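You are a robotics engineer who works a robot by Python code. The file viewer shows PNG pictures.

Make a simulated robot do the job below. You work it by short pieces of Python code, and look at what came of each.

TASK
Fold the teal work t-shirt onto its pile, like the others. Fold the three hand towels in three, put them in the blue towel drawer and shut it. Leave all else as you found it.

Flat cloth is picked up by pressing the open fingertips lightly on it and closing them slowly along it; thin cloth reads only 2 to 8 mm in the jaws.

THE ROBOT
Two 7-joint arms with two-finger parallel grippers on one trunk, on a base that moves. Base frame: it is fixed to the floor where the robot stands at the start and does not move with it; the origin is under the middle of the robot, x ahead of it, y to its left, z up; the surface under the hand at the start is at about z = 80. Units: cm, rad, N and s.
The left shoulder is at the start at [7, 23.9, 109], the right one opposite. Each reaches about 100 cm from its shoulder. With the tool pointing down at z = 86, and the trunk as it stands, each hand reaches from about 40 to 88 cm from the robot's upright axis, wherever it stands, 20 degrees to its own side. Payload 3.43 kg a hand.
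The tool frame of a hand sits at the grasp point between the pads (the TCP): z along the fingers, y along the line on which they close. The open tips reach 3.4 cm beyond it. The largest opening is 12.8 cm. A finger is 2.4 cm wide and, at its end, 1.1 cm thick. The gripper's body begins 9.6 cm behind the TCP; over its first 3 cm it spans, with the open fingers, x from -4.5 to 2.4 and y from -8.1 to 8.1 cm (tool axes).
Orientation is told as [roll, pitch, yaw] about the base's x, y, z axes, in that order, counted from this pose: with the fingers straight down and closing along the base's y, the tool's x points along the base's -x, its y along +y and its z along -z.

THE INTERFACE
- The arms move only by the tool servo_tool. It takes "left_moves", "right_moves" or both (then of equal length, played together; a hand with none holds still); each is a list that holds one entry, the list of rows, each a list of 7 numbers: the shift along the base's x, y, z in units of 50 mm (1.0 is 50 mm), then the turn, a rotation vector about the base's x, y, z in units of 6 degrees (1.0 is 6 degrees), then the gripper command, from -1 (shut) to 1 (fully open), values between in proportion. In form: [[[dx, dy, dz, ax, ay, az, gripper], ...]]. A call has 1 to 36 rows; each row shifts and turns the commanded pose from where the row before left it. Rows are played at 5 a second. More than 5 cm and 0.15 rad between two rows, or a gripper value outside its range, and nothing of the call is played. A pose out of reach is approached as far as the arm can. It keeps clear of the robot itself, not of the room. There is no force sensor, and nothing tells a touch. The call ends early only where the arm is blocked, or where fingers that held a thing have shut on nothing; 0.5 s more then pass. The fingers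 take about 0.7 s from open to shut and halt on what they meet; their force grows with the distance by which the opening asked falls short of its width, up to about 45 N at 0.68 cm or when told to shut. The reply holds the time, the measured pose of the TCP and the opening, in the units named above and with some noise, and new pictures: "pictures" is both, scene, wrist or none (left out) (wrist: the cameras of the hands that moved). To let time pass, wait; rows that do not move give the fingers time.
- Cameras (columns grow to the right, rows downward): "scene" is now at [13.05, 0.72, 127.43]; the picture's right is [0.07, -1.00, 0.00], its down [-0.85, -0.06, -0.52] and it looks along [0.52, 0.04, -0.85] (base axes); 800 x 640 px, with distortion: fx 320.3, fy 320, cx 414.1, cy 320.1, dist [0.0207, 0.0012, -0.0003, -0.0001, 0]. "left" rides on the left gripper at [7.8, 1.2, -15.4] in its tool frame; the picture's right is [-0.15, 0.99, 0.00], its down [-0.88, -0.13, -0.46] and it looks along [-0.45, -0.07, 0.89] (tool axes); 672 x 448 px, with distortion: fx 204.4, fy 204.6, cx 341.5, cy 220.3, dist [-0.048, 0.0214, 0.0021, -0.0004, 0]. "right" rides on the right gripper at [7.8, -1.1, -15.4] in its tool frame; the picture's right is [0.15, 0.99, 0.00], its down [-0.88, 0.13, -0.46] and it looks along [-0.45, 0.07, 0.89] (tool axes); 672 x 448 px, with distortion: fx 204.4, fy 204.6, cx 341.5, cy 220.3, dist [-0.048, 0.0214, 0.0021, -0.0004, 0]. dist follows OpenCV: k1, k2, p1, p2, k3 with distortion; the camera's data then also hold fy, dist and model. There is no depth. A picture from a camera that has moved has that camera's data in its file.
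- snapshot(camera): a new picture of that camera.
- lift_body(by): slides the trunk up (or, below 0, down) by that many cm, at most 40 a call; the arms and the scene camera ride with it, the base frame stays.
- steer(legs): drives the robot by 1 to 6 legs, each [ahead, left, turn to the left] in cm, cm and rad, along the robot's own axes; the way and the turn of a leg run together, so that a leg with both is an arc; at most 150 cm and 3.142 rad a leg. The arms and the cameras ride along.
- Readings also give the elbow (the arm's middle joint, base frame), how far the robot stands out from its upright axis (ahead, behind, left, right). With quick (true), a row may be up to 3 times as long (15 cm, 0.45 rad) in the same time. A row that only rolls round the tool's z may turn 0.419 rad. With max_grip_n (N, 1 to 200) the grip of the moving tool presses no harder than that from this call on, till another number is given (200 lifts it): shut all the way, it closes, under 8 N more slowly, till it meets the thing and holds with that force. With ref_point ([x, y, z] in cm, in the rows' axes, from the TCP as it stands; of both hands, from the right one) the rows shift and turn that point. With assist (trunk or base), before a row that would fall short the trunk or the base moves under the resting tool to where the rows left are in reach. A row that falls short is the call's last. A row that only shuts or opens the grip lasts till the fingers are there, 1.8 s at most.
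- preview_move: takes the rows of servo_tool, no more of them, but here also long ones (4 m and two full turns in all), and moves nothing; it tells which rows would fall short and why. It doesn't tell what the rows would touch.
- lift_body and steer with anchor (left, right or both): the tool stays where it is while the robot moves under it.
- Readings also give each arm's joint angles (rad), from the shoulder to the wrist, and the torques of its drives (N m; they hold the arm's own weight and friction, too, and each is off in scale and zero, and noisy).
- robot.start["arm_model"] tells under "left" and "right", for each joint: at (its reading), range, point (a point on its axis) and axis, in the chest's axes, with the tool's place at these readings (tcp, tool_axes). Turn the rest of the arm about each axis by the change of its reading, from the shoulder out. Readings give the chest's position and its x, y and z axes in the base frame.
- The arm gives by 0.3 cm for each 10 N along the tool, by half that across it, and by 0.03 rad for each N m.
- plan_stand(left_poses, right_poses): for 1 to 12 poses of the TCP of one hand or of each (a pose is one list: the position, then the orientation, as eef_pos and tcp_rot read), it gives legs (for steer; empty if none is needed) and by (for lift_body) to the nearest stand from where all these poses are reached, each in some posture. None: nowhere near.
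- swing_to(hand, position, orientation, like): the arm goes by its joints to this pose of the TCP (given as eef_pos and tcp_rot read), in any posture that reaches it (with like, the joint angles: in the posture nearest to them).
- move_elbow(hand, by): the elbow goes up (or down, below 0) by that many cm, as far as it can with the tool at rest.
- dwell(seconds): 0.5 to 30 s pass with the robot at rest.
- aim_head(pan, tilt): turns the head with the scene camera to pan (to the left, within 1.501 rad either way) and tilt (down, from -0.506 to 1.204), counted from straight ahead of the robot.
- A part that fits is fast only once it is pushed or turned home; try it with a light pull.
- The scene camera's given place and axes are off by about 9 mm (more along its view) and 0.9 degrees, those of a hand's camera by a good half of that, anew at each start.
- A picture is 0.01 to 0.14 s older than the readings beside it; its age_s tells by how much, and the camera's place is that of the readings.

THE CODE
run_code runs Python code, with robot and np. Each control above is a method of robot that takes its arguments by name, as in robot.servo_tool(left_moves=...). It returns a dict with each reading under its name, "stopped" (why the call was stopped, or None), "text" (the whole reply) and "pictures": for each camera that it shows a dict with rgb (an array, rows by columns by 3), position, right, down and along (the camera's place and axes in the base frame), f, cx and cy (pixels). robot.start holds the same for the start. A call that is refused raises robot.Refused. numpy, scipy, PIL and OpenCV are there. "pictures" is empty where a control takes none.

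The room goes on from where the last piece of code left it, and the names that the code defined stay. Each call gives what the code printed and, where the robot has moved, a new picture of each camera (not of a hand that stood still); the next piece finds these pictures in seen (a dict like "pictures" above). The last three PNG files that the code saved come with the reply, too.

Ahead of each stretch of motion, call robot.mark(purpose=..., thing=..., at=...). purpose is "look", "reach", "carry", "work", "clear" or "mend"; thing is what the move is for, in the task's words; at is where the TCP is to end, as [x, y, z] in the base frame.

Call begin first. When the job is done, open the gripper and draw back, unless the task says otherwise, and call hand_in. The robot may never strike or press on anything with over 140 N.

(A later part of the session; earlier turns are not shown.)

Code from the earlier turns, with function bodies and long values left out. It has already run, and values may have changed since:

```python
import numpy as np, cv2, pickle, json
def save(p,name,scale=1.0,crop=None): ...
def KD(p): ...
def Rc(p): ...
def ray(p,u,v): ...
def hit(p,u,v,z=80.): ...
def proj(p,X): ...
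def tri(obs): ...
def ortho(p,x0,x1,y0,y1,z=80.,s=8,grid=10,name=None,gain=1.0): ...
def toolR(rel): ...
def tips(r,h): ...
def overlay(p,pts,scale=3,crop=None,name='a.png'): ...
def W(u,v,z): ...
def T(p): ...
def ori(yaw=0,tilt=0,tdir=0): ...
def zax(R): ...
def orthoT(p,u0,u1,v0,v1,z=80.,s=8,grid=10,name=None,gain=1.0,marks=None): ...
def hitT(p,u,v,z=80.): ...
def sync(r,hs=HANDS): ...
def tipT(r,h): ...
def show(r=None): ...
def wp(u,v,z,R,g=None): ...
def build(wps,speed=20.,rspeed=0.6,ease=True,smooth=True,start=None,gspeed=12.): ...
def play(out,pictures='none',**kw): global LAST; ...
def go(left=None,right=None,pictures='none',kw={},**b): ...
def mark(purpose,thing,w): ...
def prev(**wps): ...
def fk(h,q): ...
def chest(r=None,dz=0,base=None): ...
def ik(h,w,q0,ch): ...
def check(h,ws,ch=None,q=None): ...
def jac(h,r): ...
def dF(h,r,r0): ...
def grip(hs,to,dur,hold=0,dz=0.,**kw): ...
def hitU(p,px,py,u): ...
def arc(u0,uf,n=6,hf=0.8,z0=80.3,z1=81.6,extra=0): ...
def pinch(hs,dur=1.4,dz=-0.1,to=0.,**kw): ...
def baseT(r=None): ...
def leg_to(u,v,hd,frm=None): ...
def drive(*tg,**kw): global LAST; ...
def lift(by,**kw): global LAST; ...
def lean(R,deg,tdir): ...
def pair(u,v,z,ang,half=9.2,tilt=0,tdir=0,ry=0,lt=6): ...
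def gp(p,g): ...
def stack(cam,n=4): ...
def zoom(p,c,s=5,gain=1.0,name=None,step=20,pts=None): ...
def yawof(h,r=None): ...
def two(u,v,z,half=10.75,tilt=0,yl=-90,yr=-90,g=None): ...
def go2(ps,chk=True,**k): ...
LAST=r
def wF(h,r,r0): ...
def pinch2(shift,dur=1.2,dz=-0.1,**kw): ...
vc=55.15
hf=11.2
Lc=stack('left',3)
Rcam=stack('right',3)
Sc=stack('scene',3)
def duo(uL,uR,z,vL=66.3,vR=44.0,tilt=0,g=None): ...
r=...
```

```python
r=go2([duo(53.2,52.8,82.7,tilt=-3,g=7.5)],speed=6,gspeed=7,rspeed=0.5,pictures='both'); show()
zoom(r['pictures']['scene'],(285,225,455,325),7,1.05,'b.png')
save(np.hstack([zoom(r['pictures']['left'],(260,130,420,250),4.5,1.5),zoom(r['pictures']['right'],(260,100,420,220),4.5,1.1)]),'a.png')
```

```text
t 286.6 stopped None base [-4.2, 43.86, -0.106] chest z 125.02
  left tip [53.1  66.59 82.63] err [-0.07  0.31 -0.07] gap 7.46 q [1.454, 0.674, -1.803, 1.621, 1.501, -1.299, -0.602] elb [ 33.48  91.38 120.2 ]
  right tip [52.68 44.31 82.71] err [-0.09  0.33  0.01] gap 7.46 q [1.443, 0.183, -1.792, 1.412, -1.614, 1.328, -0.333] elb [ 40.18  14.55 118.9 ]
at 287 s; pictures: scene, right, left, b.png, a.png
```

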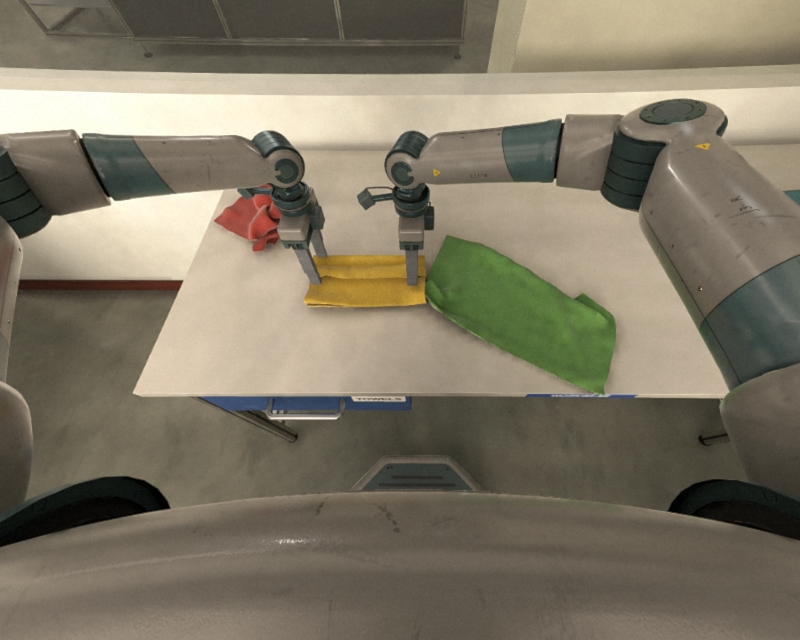

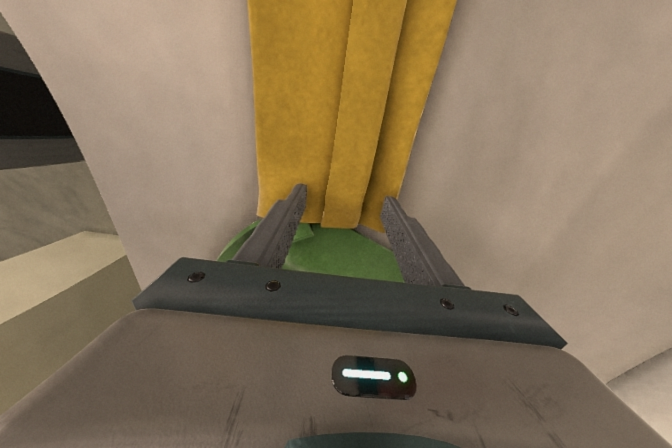

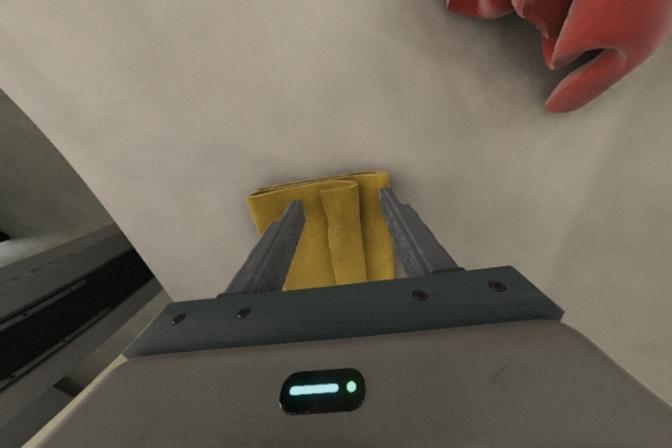

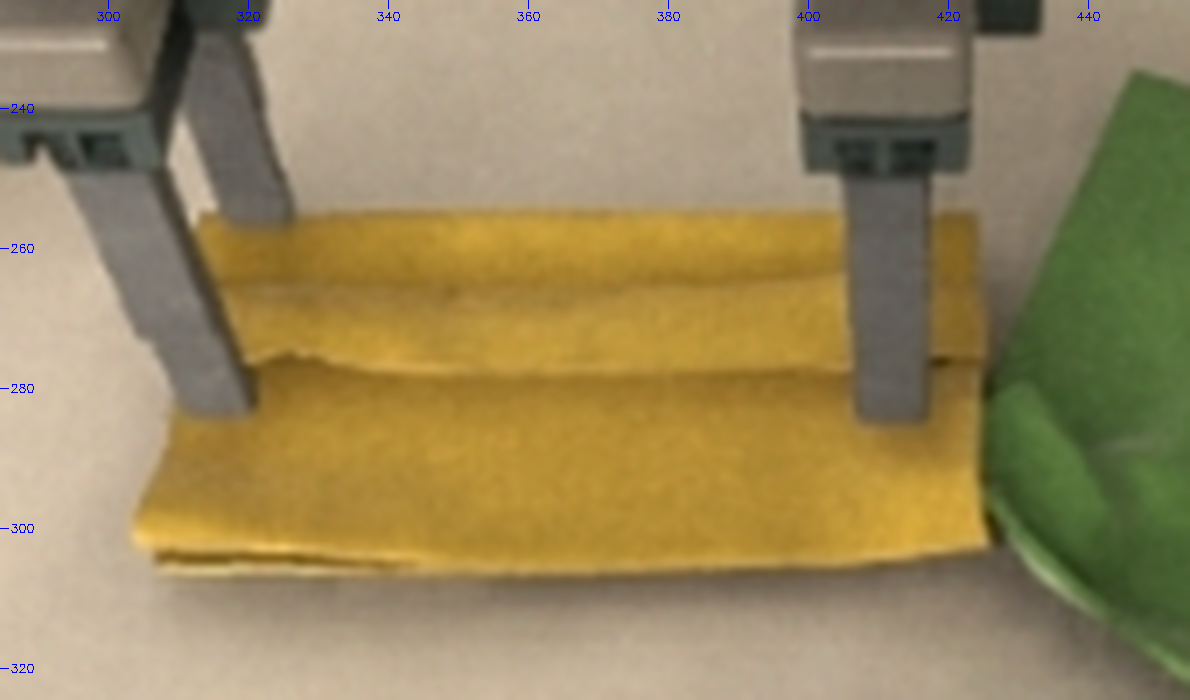

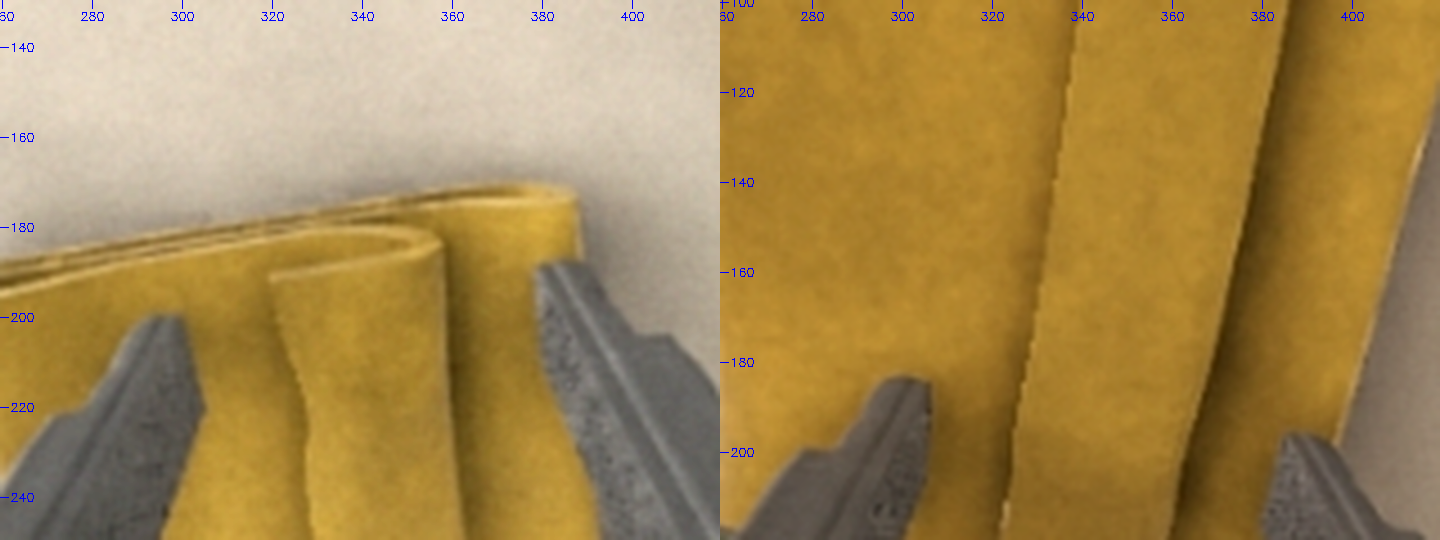

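```python
mark('work','yellow hand towel',wp(61,66.3,82,ori(-90,5)))
pts=[(49.8,81.65),(51.6,81.8),(53.5,82.8),(55.7,83.3),(57.6,82.7),(57.6,81.3)]
r=go2([duo(u+3.73,u+3.73-0.4,z+0.33,tilt=5) for u,z in pts],speed=5,pictures='both'); show()
zoom(r['pictures']['scene'],(285,225,455,325),7,1.05,'b.png')
save(np.hstack([zoom(r['pictures']['left'],(200,130,360,250),4.5,1.5),zoom(r['pictures']['right'],(200,100,360,220),4.5,1.1)]),'a.png')
```

```text
t 289.6 stopped None base [-4.2, 43.86, -0.106] chest z 125.05
  left tip [61.25 66.57 81.69] err [-0.04  0.29  0.06] gap 7.46 q [1.433, 0.599, -1.784, 1.428, 1.422, -1.206, -0.689] elb [ 34.98  88.62 119.3 ]
  right tip [60.78 44.34 81.84] err [-0.12  0.35  0.21] gap 7.46 q [1.433, 0.127, -1.798, 1.208, -1.7, 1.253, -0.449] elb [ 40.32  16.98 118.4 ]
at 290 s; pictures: scene, right, left, b.png, a.png
```

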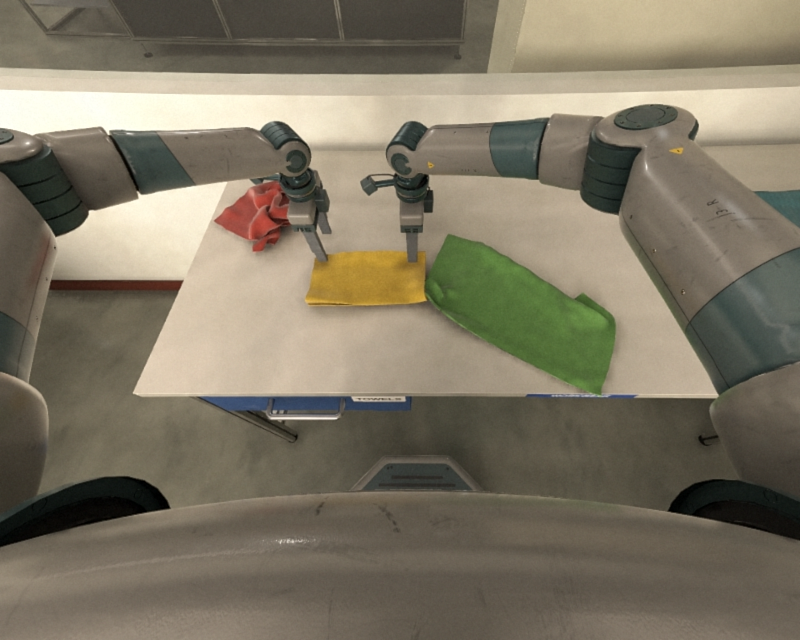

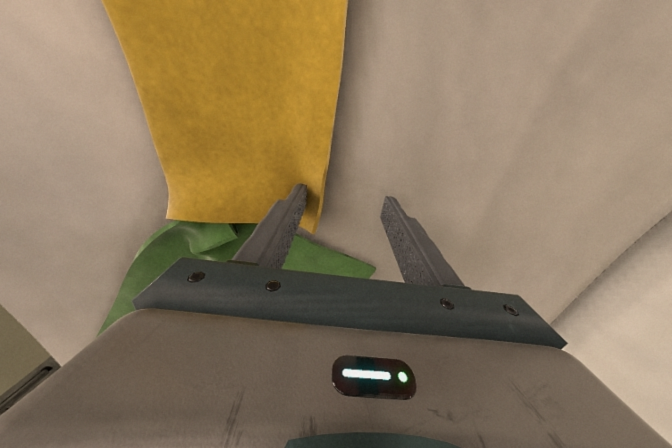

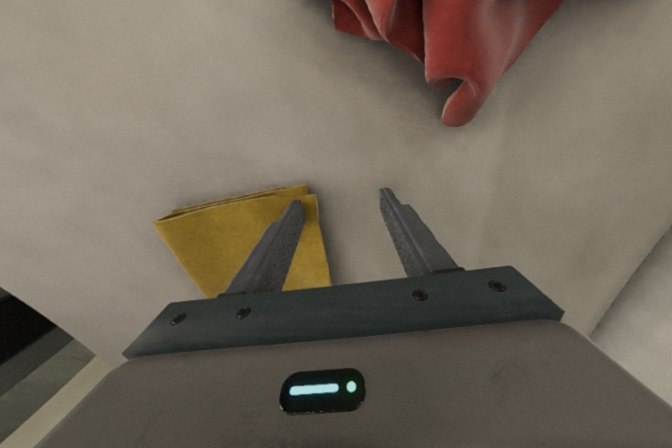

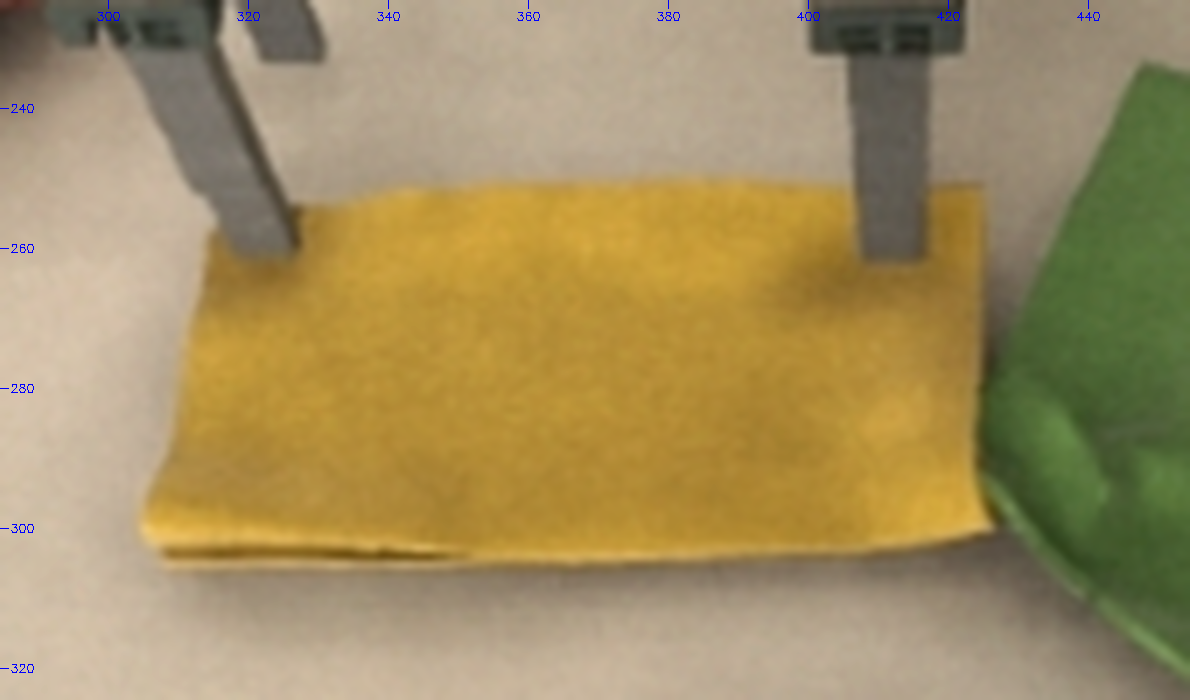

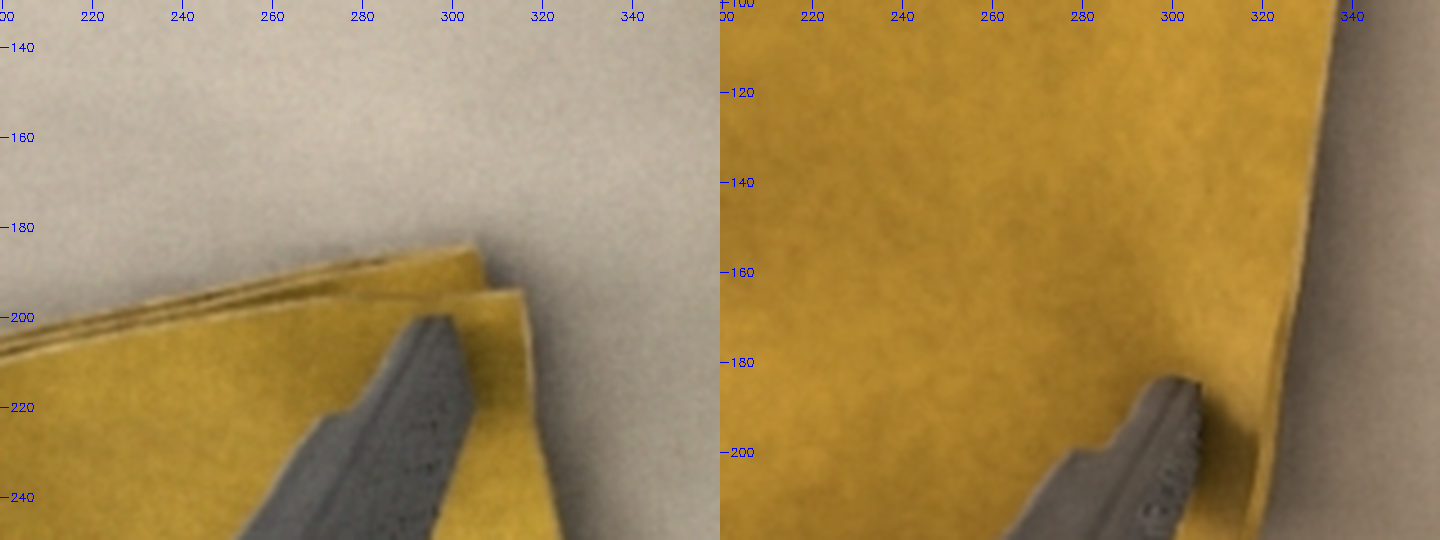

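```python
mark('clear','yellow hand towel',wp(58,66,92,ori(-110)))
r=go(left=[wp(61.3,66.3,85,ori(-90,3)),wp(60,60,94,ori(-120),4)],right=[wp(60.9,44,85,ori(-90,3)),wp(44,40,94,ori(-130),6)],speed=[8,20],rspeed=0.7,pictures='scene')
Sc=stack('scene',3); orthoT(Sc,20,75,-10,80,z=80.7,s=12,grid=5,name='c.png',gain=1.1)
mark('reach','green hand towel',wp(45,3,80,ori(-210)))
r=drive((-15,8,0))
r=go(left=[wp(51,12,92,ori(-170),1.5),wp(46,3.5,87,ori(-205),1.3)],right=[wp(33,5,92,ori(-175),5.2),wp(27,6.5,87,ori(-208),5.2)],speed=18,rspeed=0.7,pictures='both'); show()
Lc=stack('left',3); Rcam=stack('right',3)
orthoT(Lc,30,58,-14,16,z=80.4,s=28,grid=2,gain=1.4,name='a.png'); orthoT(Rcam,18,46,-10,20,z=80.4,s=28,grid=2,gain=1.1,name='b.png')
```

```text
base [-15.35   8.29  -0.49] None
t 299.5 stopped None base [-14.38, 9.87, -0.113] chest z 125.03
  left tip [46.04  3.59 87.  ] err [ 0.06  0.09 -0.  ] gap 1.41 q [1.501, 0.141, -1.763, 1.459, 1.522, -1.363, -2.248] elb [ 34.7   34.78 121.4 ]
  right tip [27.02  6.5  87.01] err [ 0.03 -0.    0.01] gap 5.37 q [1.468, 0.312, -1.789, 2.155, -1.794, 1.419, 2.353] elb [ 33.16 -26.12 120.11]
at 299 s; pictures: scene, right, left, c.png, a.png, b.png
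```

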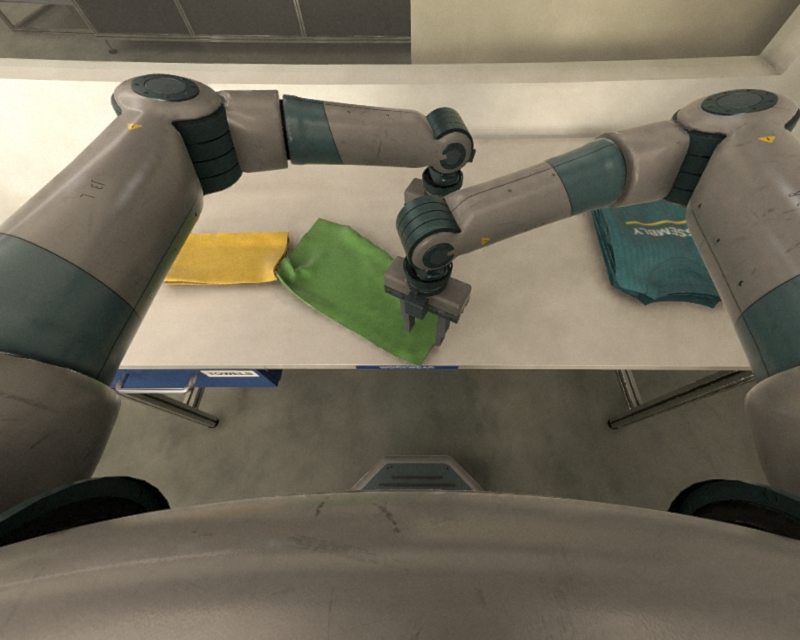

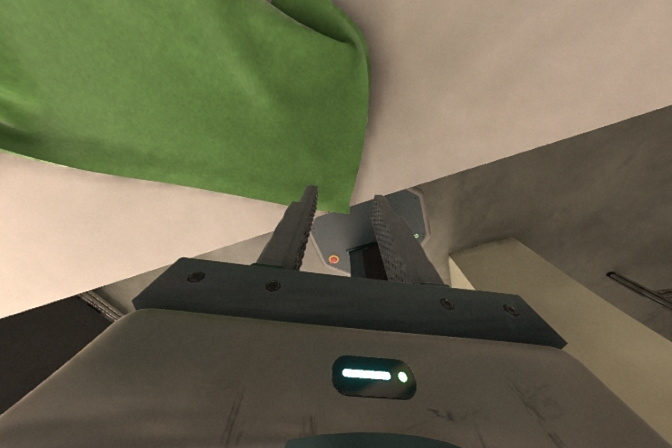

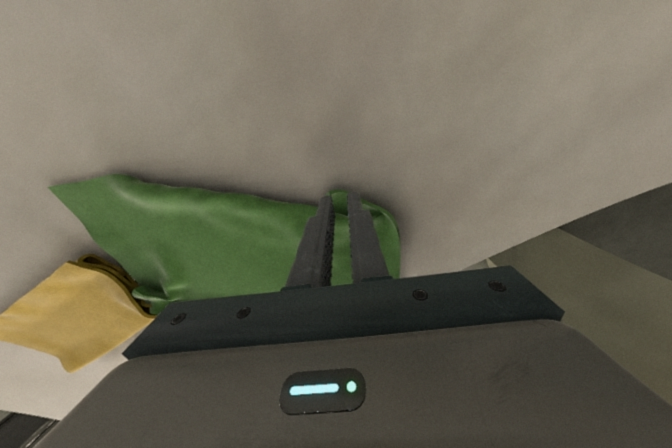

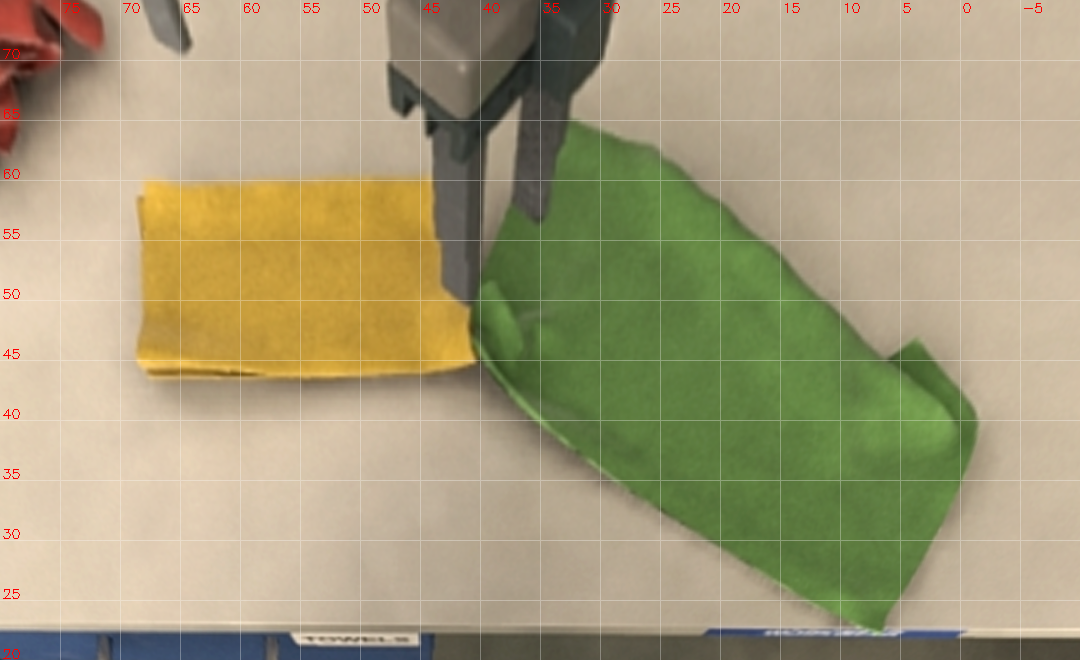

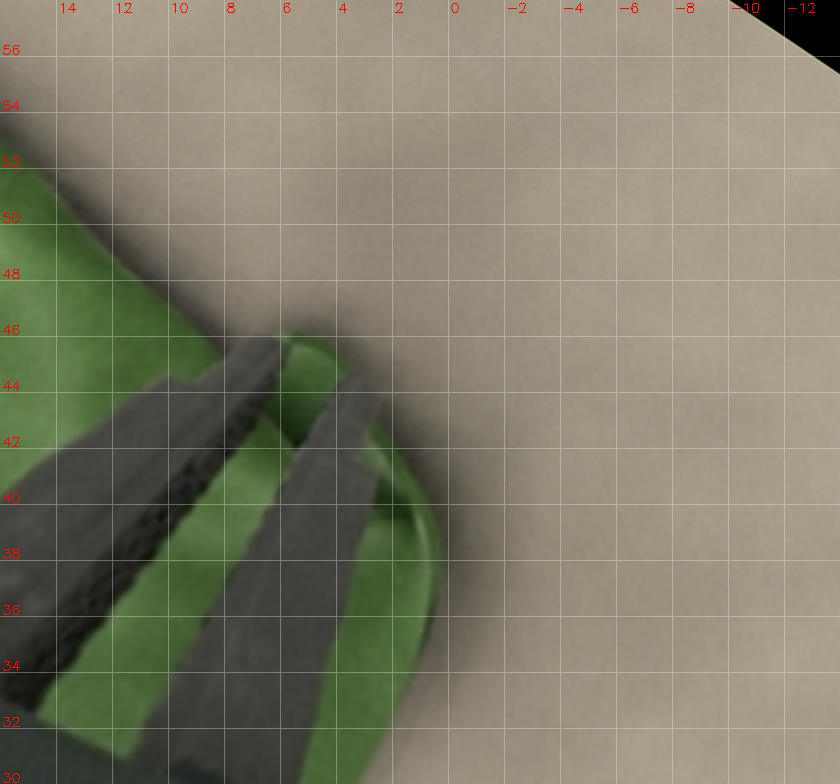

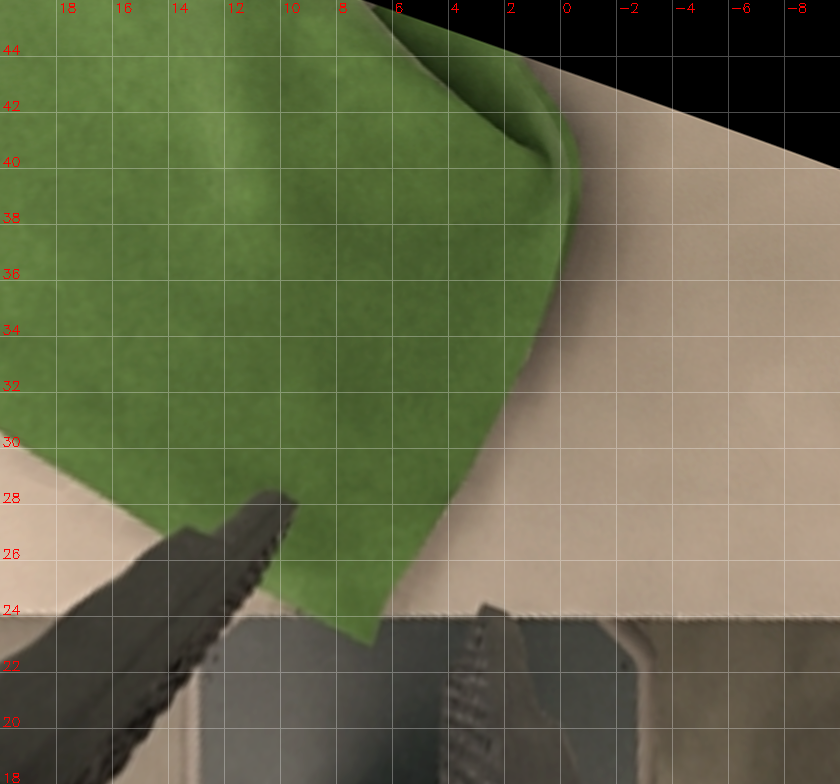

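```python
zoom(Sc,(555,275,635,345),12,1.2,'a.png',step=10)
zoom(Lc,(280,170,420,290),8,1.7,'b.png',step=10)
zoom(Rcam,(240,0,400,110),7,1.3,'c.png',step=10)
print(T(tri([(Sc,584.5,293.5),(Lc,333,192)])[0]),tri([(Sc,584.5,293.5),(Lc,333,192)])[1])
```

```text
[45.89  4.43 81.99] [0.45, 0.45]
at 299 s; pictures: a.png, b.png, c.png
```

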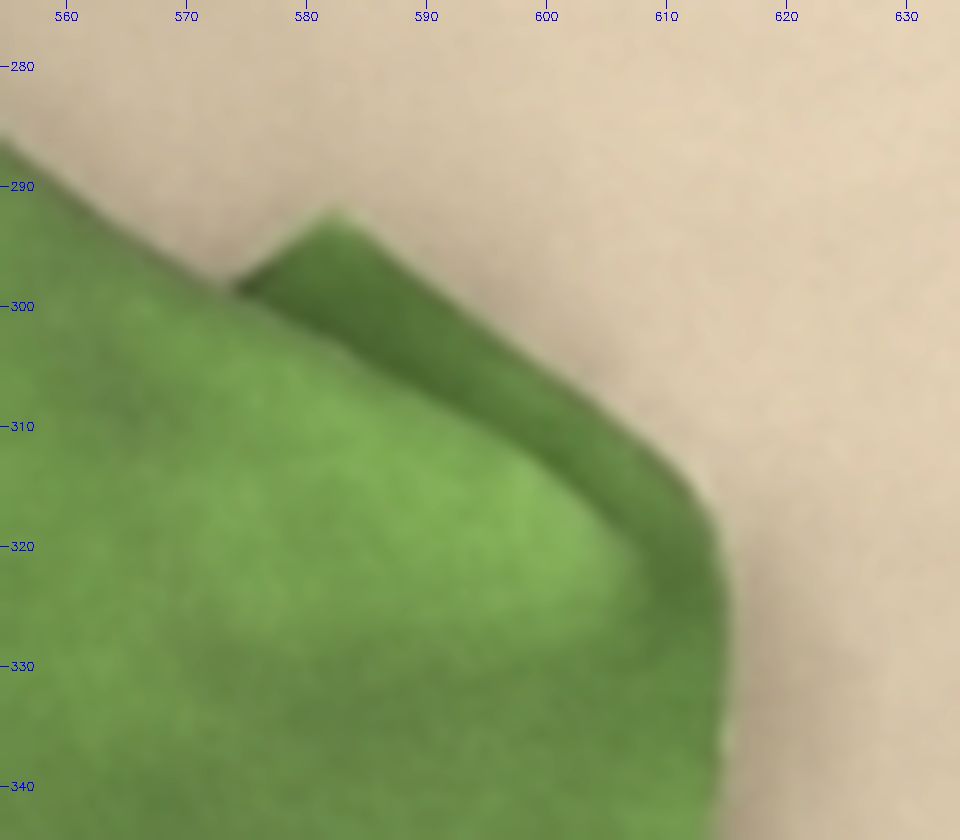

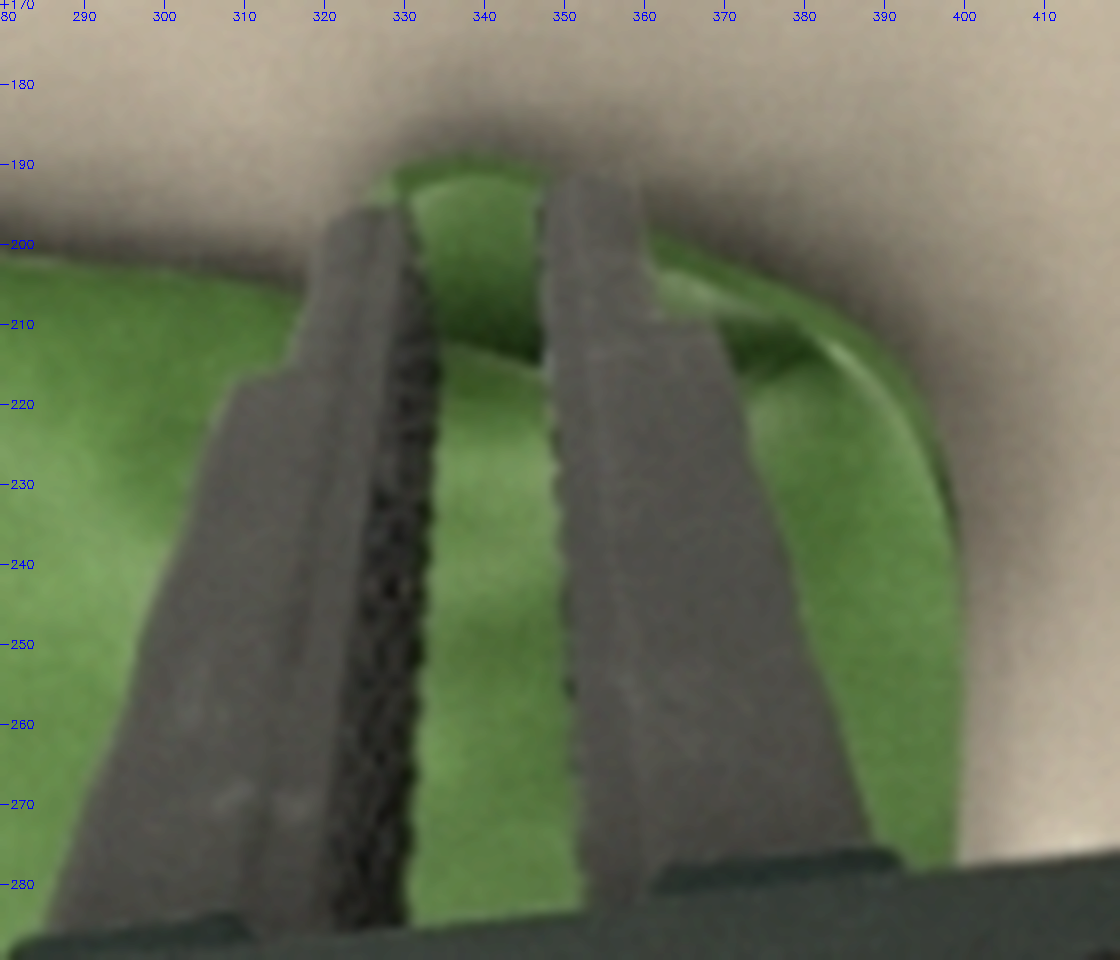

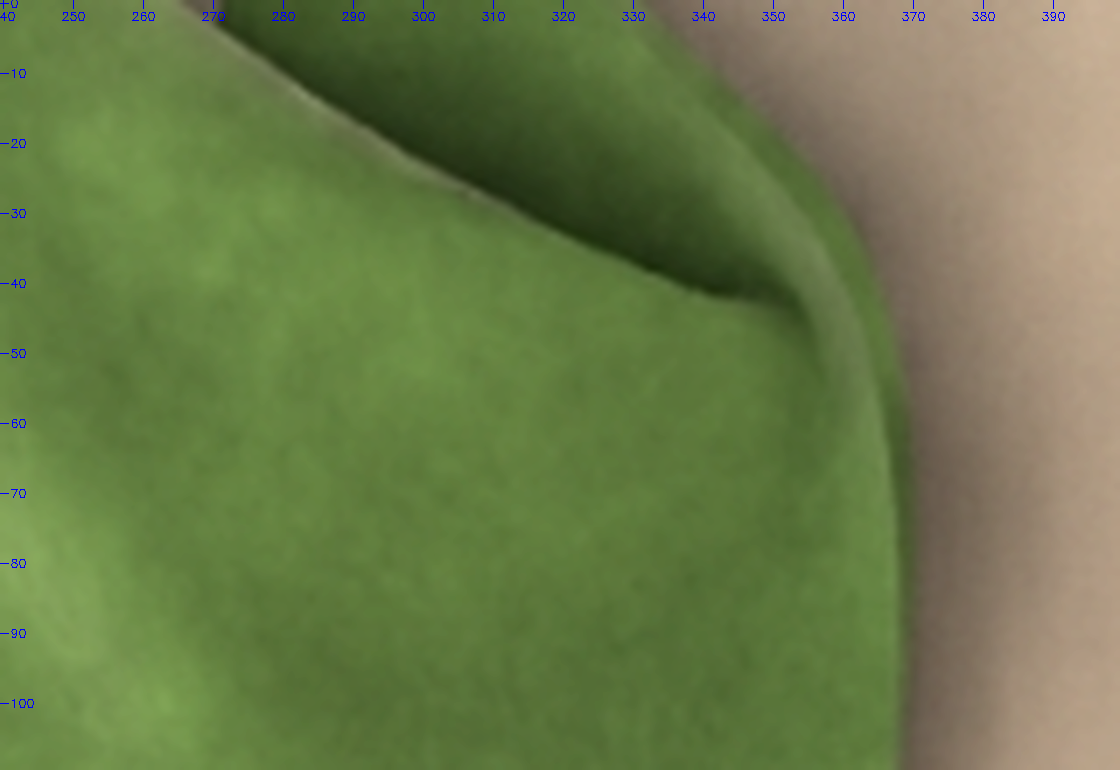

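```python
F0=LAST
def by_inner(u,v,z,yaw,g=5.3):
    a=np.radians(yaw+90); d=g/2+0.55; return wp(u+d*np.cos(a),v+d*np.sin(a),z,ori(yaw),g)
GB=ori(-209)
mark('work','green hand towel',by_inner(46,-2.5,80.1,-200))
r=go(left=[by_inner(43.9,4.3,84.5,-143),by_inner(44.0,4.15,82,-143),by_inner(44.4,3.6,80.15,-145)],right=[wp(26.9,8.0,84,GB,5.3),wp(26.9,8.0,81.5,GB),wp(26.9,8.0,80.05,GB)],speed=[8,5,4],rspeed=0.8,pictures='wrist'); show()
im=zoom(r['pictures']['left'],(270,140,420,270),5,1.6)
r=go(left=[by_inner(45.8,1.0,80.15,-172),by_inner(46.3,-2.6,80.15,-200)],speed=6,rspeed=0.6,pictures='wrist'); show()
save(np.hstack([im,zoom(r['pictures']['left'],(270,140,420,270),5,1.6)]),'a.png')
orthoT(r['pictures']['left'],30,58,-14,16,z=80.4,s=28,grid=2,gain=1.4,name='b.png')
```

```text
t 303.1 stopped None base [-14.38, 9.87, -0.113] chest z 125.07
  left tip [46.21  1.15 80.33] err [0.   0.16 0.18] gap 5.35 q [1.391, 0.063, -1.789, 1.321, 1.447, -1.311, -1.229] elb [ 34.06  31.4  116.7 ]
  right tip [26.91  8.07 80.34] err [-0.01  0.06  0.29] gap 5.28 q [1.36, 0.267, -1.864, 2.063, -1.932, 1.368, 2.365] elb [ 32.76 -24.26 115.3 ]
t 305.6 stopped None base [-14.38, 9.87, -0.113] chest z 125.01
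  left tip [45.2  -5.41 80.34] err [0.02 0.17 0.19] gap 5.35 q [1.389, -0.089, -1.801, 1.187, 1.475, -1.314, -2.175] elb [ 33.54  24.91 116.7 ]
  right tip [26.91  8.07 80.34] err [0.   0.05 0.29] gap 5.28 q [1.36, 0.267, -1.864, 2.065, -1.93, 1.368, 2.363] elb [ 32.76 -24.26 115.3 ]
at 306 s; pictures: scene, right, left, a.png, b.png
```

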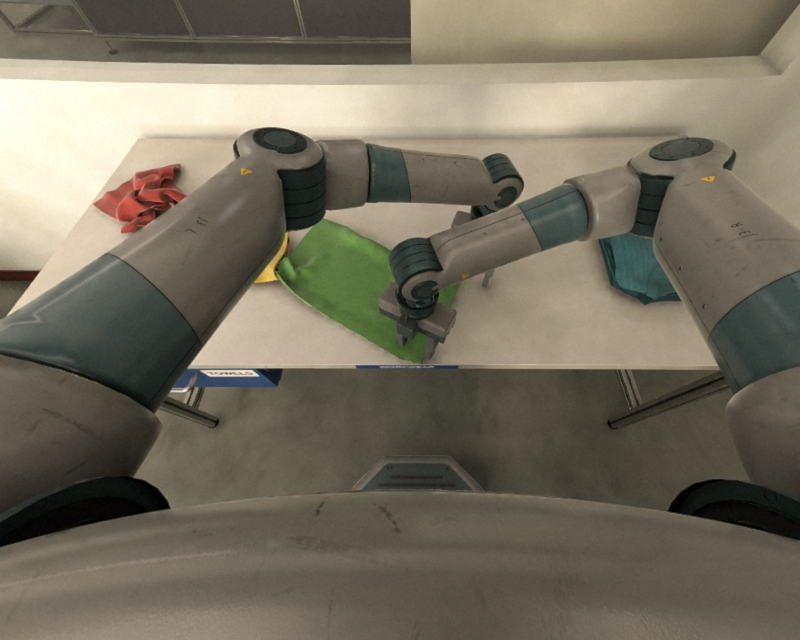

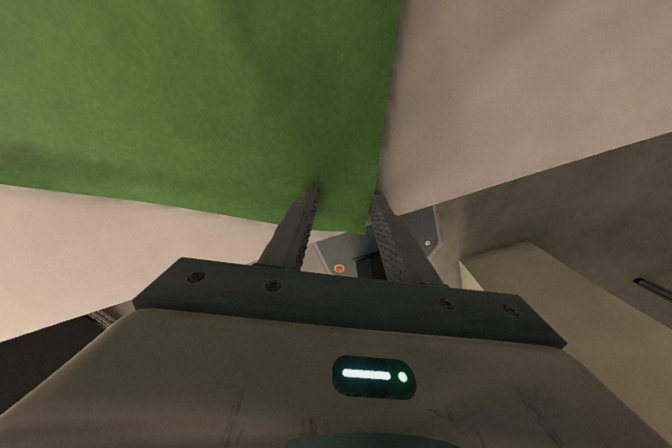

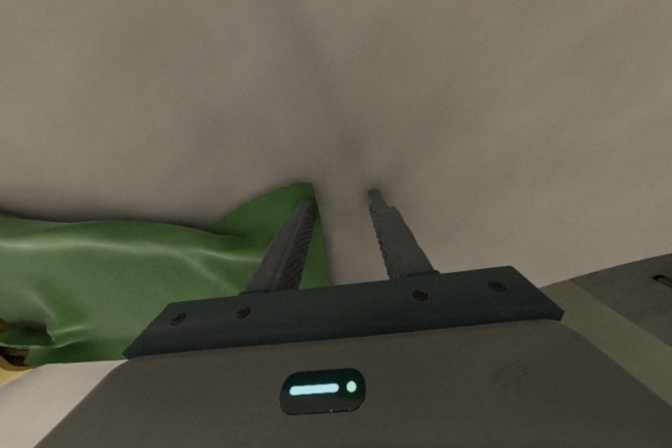

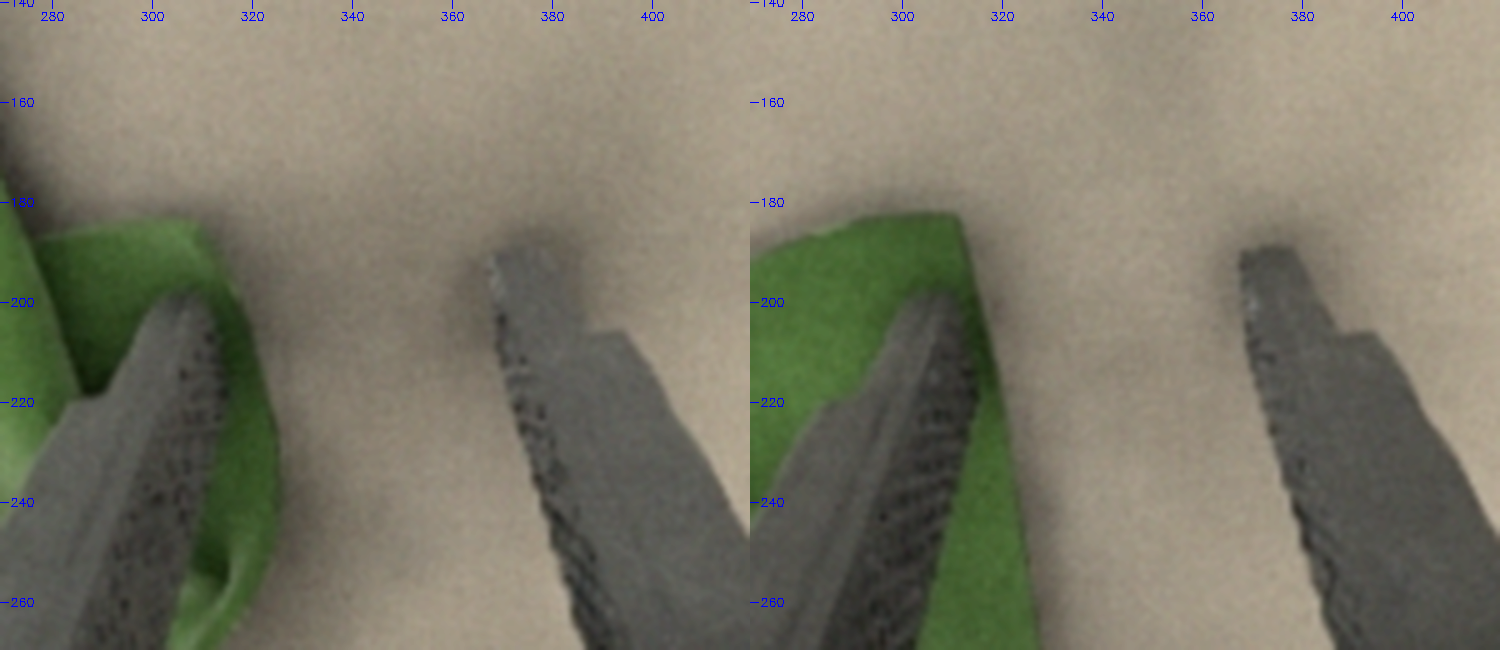

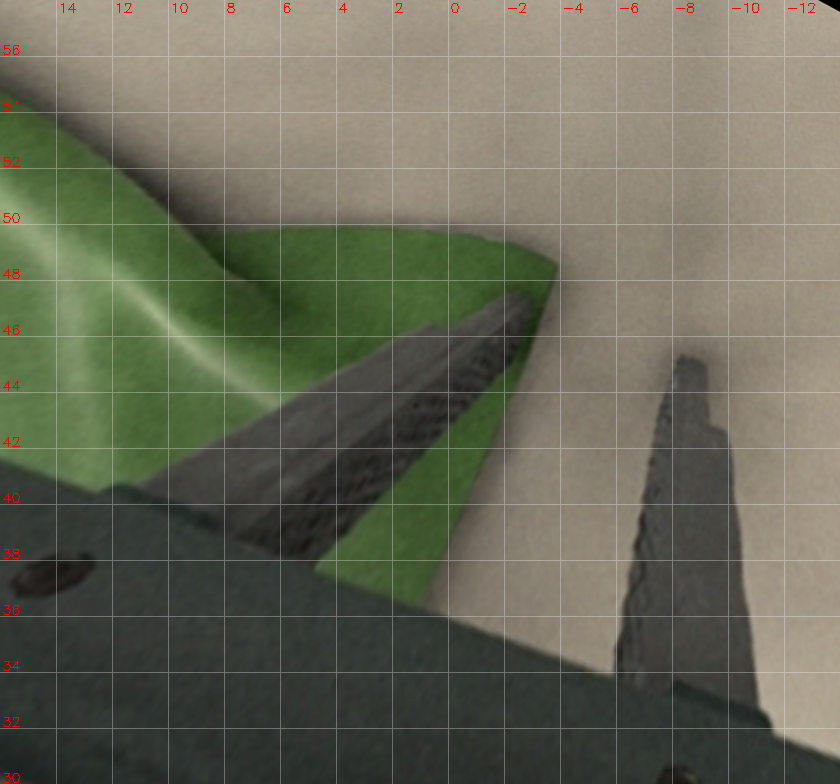

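```python
GA=ori(-195)
mark('reach','green hand towel',wp(47.0,-0.3,80,GA))
r=go(left=[wp(45.4,-5,82.2,ori(-199)),wp(47.0,-0.45,82.4,GA),wp(47.0,-0.45,80.05,GA)],speed=[6,8,4],pictures='wrist'); show()
im=zoom(r['pictures']['left'],(270,140,420,270),5,1.6)
r=pinch2({'left':(0.45,1.75),'right':(0.9,1.55)},pictures='wrist'); show()
save(np.hstack([im,zoom(r['pictures']['left'],(270,140,420,270),5,1.6)]),'a.png')
def hold(pR,ang,sp,dzL=0,tilt=0,tdir=0,dyl=0):
    """right fingertip at pR, left one sp away in direction ang; jaws close across the held edge"""
    a=np.radians(ang)
    return wp(pR[0]+sp*np.cos(a),pR[1]+sp*np.sin(a),pR[2]+dzL,lean(ori(ang-180+dyl),tilt,tdir)), wp(*pR,lean(ori(ang-180),tilt,tdir))
pl,pr=tipT(r,'left'),tipT(r,'right'); SP=np.linalg.norm((pl-pr)[:2]); AN=np.degrees(np.arctan2(pl[1]-pr[1],pl[0]-pr[0])); print(SP,AN)
if min(r['left_finger_gap'],r['right_finger_gap'])>0.3:
    mark('work','green hand towel',wp(46,41,120,ori(-180)))
    r=go2([hold((28,10,83),AN,SP,dyl=6),hold((32,16,94),AN+4,SP),hold((36,21,105),AN+12,SP)],speed=[5,12,14],pictures='both'); show()
```

```text
t 307.8 stopped None base [-14.38, 9.87, -0.113] chest z 125.06
  left tip [46.97 -0.37 80.36] err [-0.02  0.08  0.31] gap 5.32 q [1.398, 0.021, -1.801, 1.258, 1.471, -1.297, -2.129] elb [ 34.05  29.59 117.  ]
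  right tip [26.9   8.07 80.35] err [-0.01  0.06  0.3 ] gap 5.28 q [1.36, 0.267, -1.864, 2.065, -1.93, 1.368, 2.365] elb [ 32.76 -24.26 115.3 ]
t 314.1 stopped None base [-14.38, 9.87, -0.113] chest z 125.04
  left tip [47.42  1.19 80.33] err [-0.04 -0.07  0.38] gap 0.44 q [1.396, 0.061, -1.794, 1.283, 1.466, -1.288, -2.149] elb [ 34.17  31.31 116.9 ]
  right tip [27.8   9.49 80.34] err [-0.03 -0.06  0.39] gap 0.7 q [1.358, 0.236, -1.852, 2.012, -1.911, 1.372, 2.34] elb [ 33.02 -22.92 115.3 ]
21.308140864654643 -22.911181723098043
t 318.7 stopped None base [-14.38, 9.87, -0.113] chest z 125.06
  left tip [ 56.89  17.03 104.93] err [-0.03  0.06 -0.07] gap 0.44 q [1.724, 0.309, -1.651, 1.236, 1.712, -1.585, -2.407] elb [ 33.34  41.88 131.3 ]
  right tip [ 36.07  21.01 104.97] err [ 0.07  0.01 -0.03] gap 0.59 q [1.712, 0.002, -1.545, 1.634, -1.433, 1.592, 1.822] elb [ 34.15 -12.74 131.2 ]
at 319 s; pictures: scene, right, left, a.png
```

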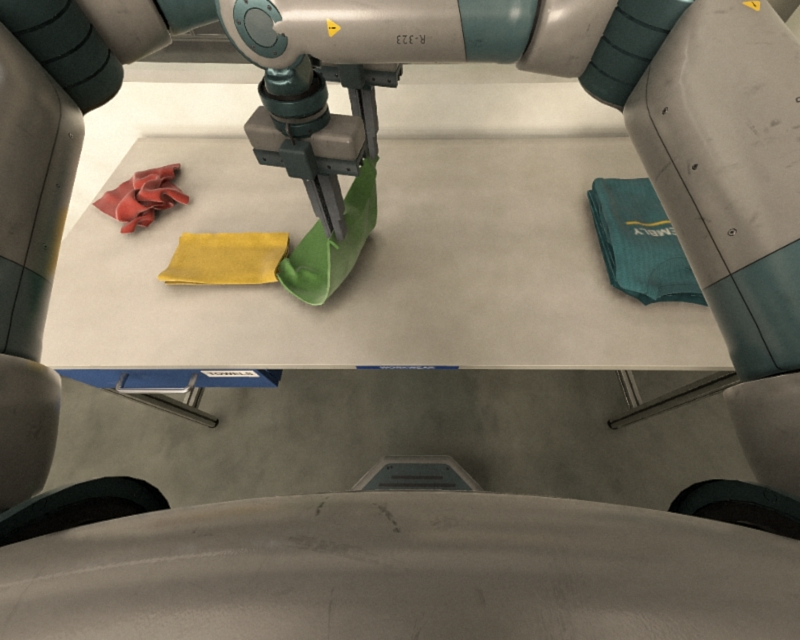

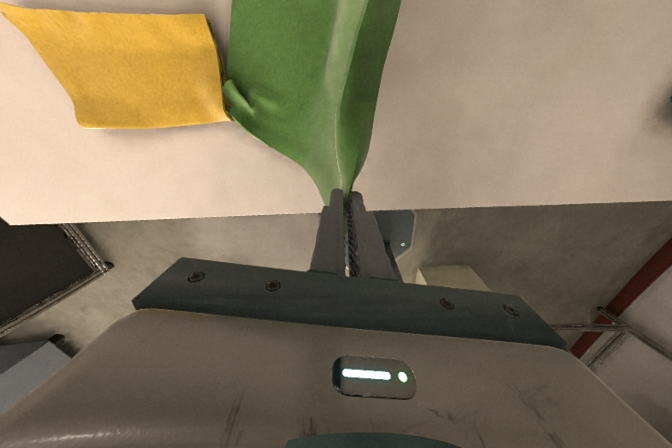

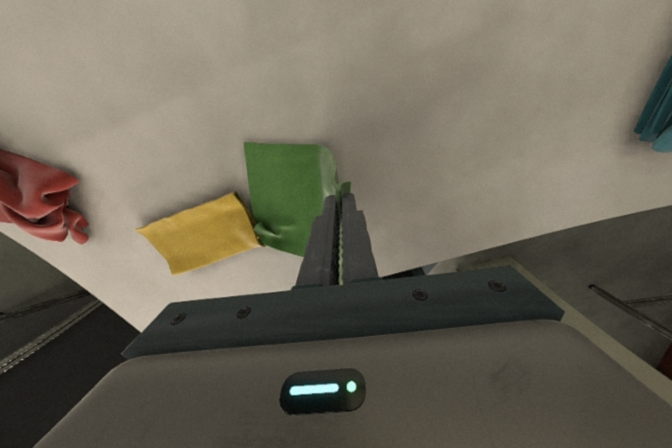

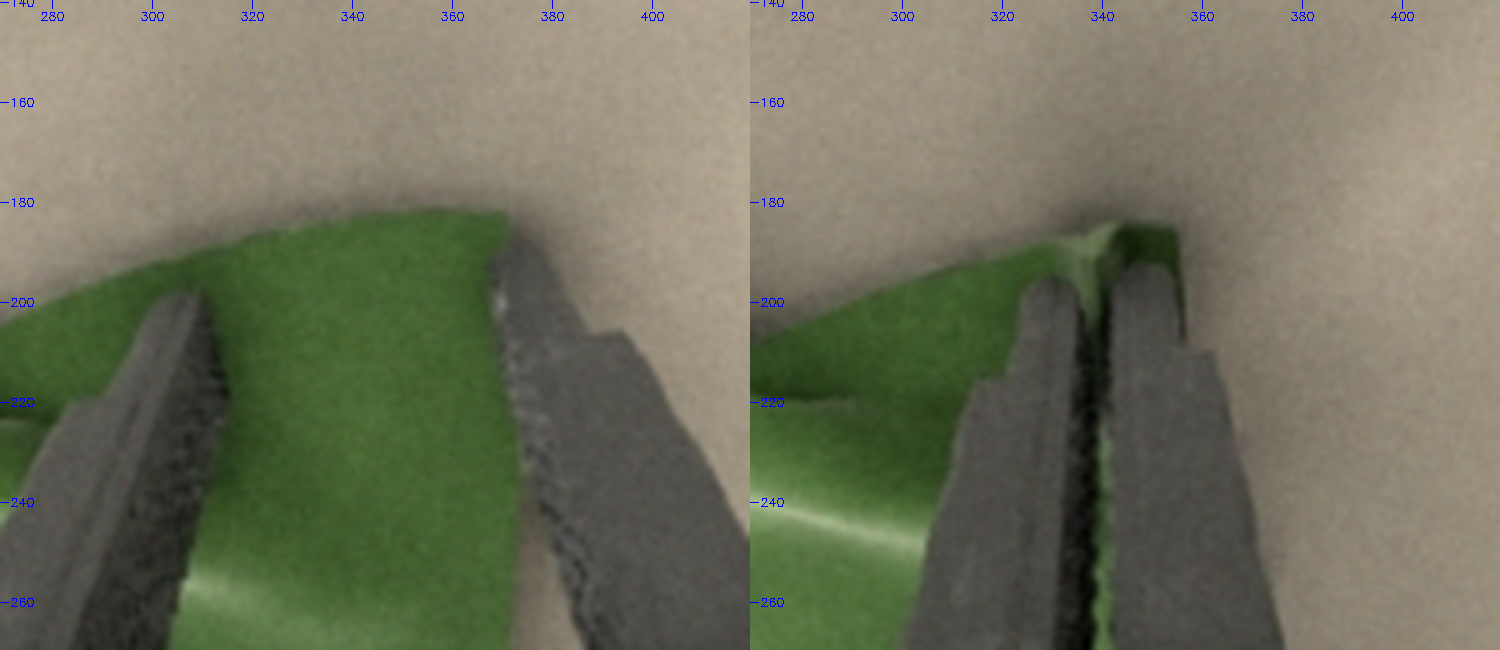

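```python
r=lift(7)
b=baseT(); r=drive((b[0]+6,b[1]+13,0)); show()
ps=[hold((45,37,119.5),AN+20,SP,dzL=2,tilt=5),hold((46.5,39.5,120.5),35,SP,dzL=3.5,tilt=8),hold((46.5,40.5,120.5),65,SP,dzL=4,tilt=8)]
r=go2(ps,speed=12,rspeed=0.5,pictures='both'); show()
```

```text
chest z 132.01 None
base [-8.88 20.66 -0.37] None
t 322.8 stopped None base [-6.63, 21.49, -0.113] chest z 132.01
  left tip [ 63.03  29.98 111.89] err [0. 0. 0.] gap 0.44 q [1.733, 0.309, -1.667, 1.234, 1.726, -1.574, -2.414] elb [ 39.4  54.8 138.5]
  right tip [ 42.11  33.88 112.03] err [0. 0. 0.] gap 0.59 q [1.717, 0.003, -1.548, 1.635, -1.428, 1.588, 1.822] elb [ 40.32   0.08 138.4 ]
t 328.0 stopped None base [-6.63, 21.48, -0.113] chest z 132.04
  left tip [ 55.49  59.93 124.42] err [-0.01  0.11 -0.08] gap 0.44 q [1.99, 0.939, -1.672, 1.6, 1.731, -1.689, -1.346] elb [ 23.69  77.56 143.1 ]
  right tip [ 46.55  40.55 120.43] err [ 0.06  0.03 -0.07] gap 0.59 q [1.822, -0.157, -1.459, 1.368, -1.482, 1.679, 0.403] elb [ 38.38   6.92 142.8 ]
at 329 s; pictures: scene, right, left
```

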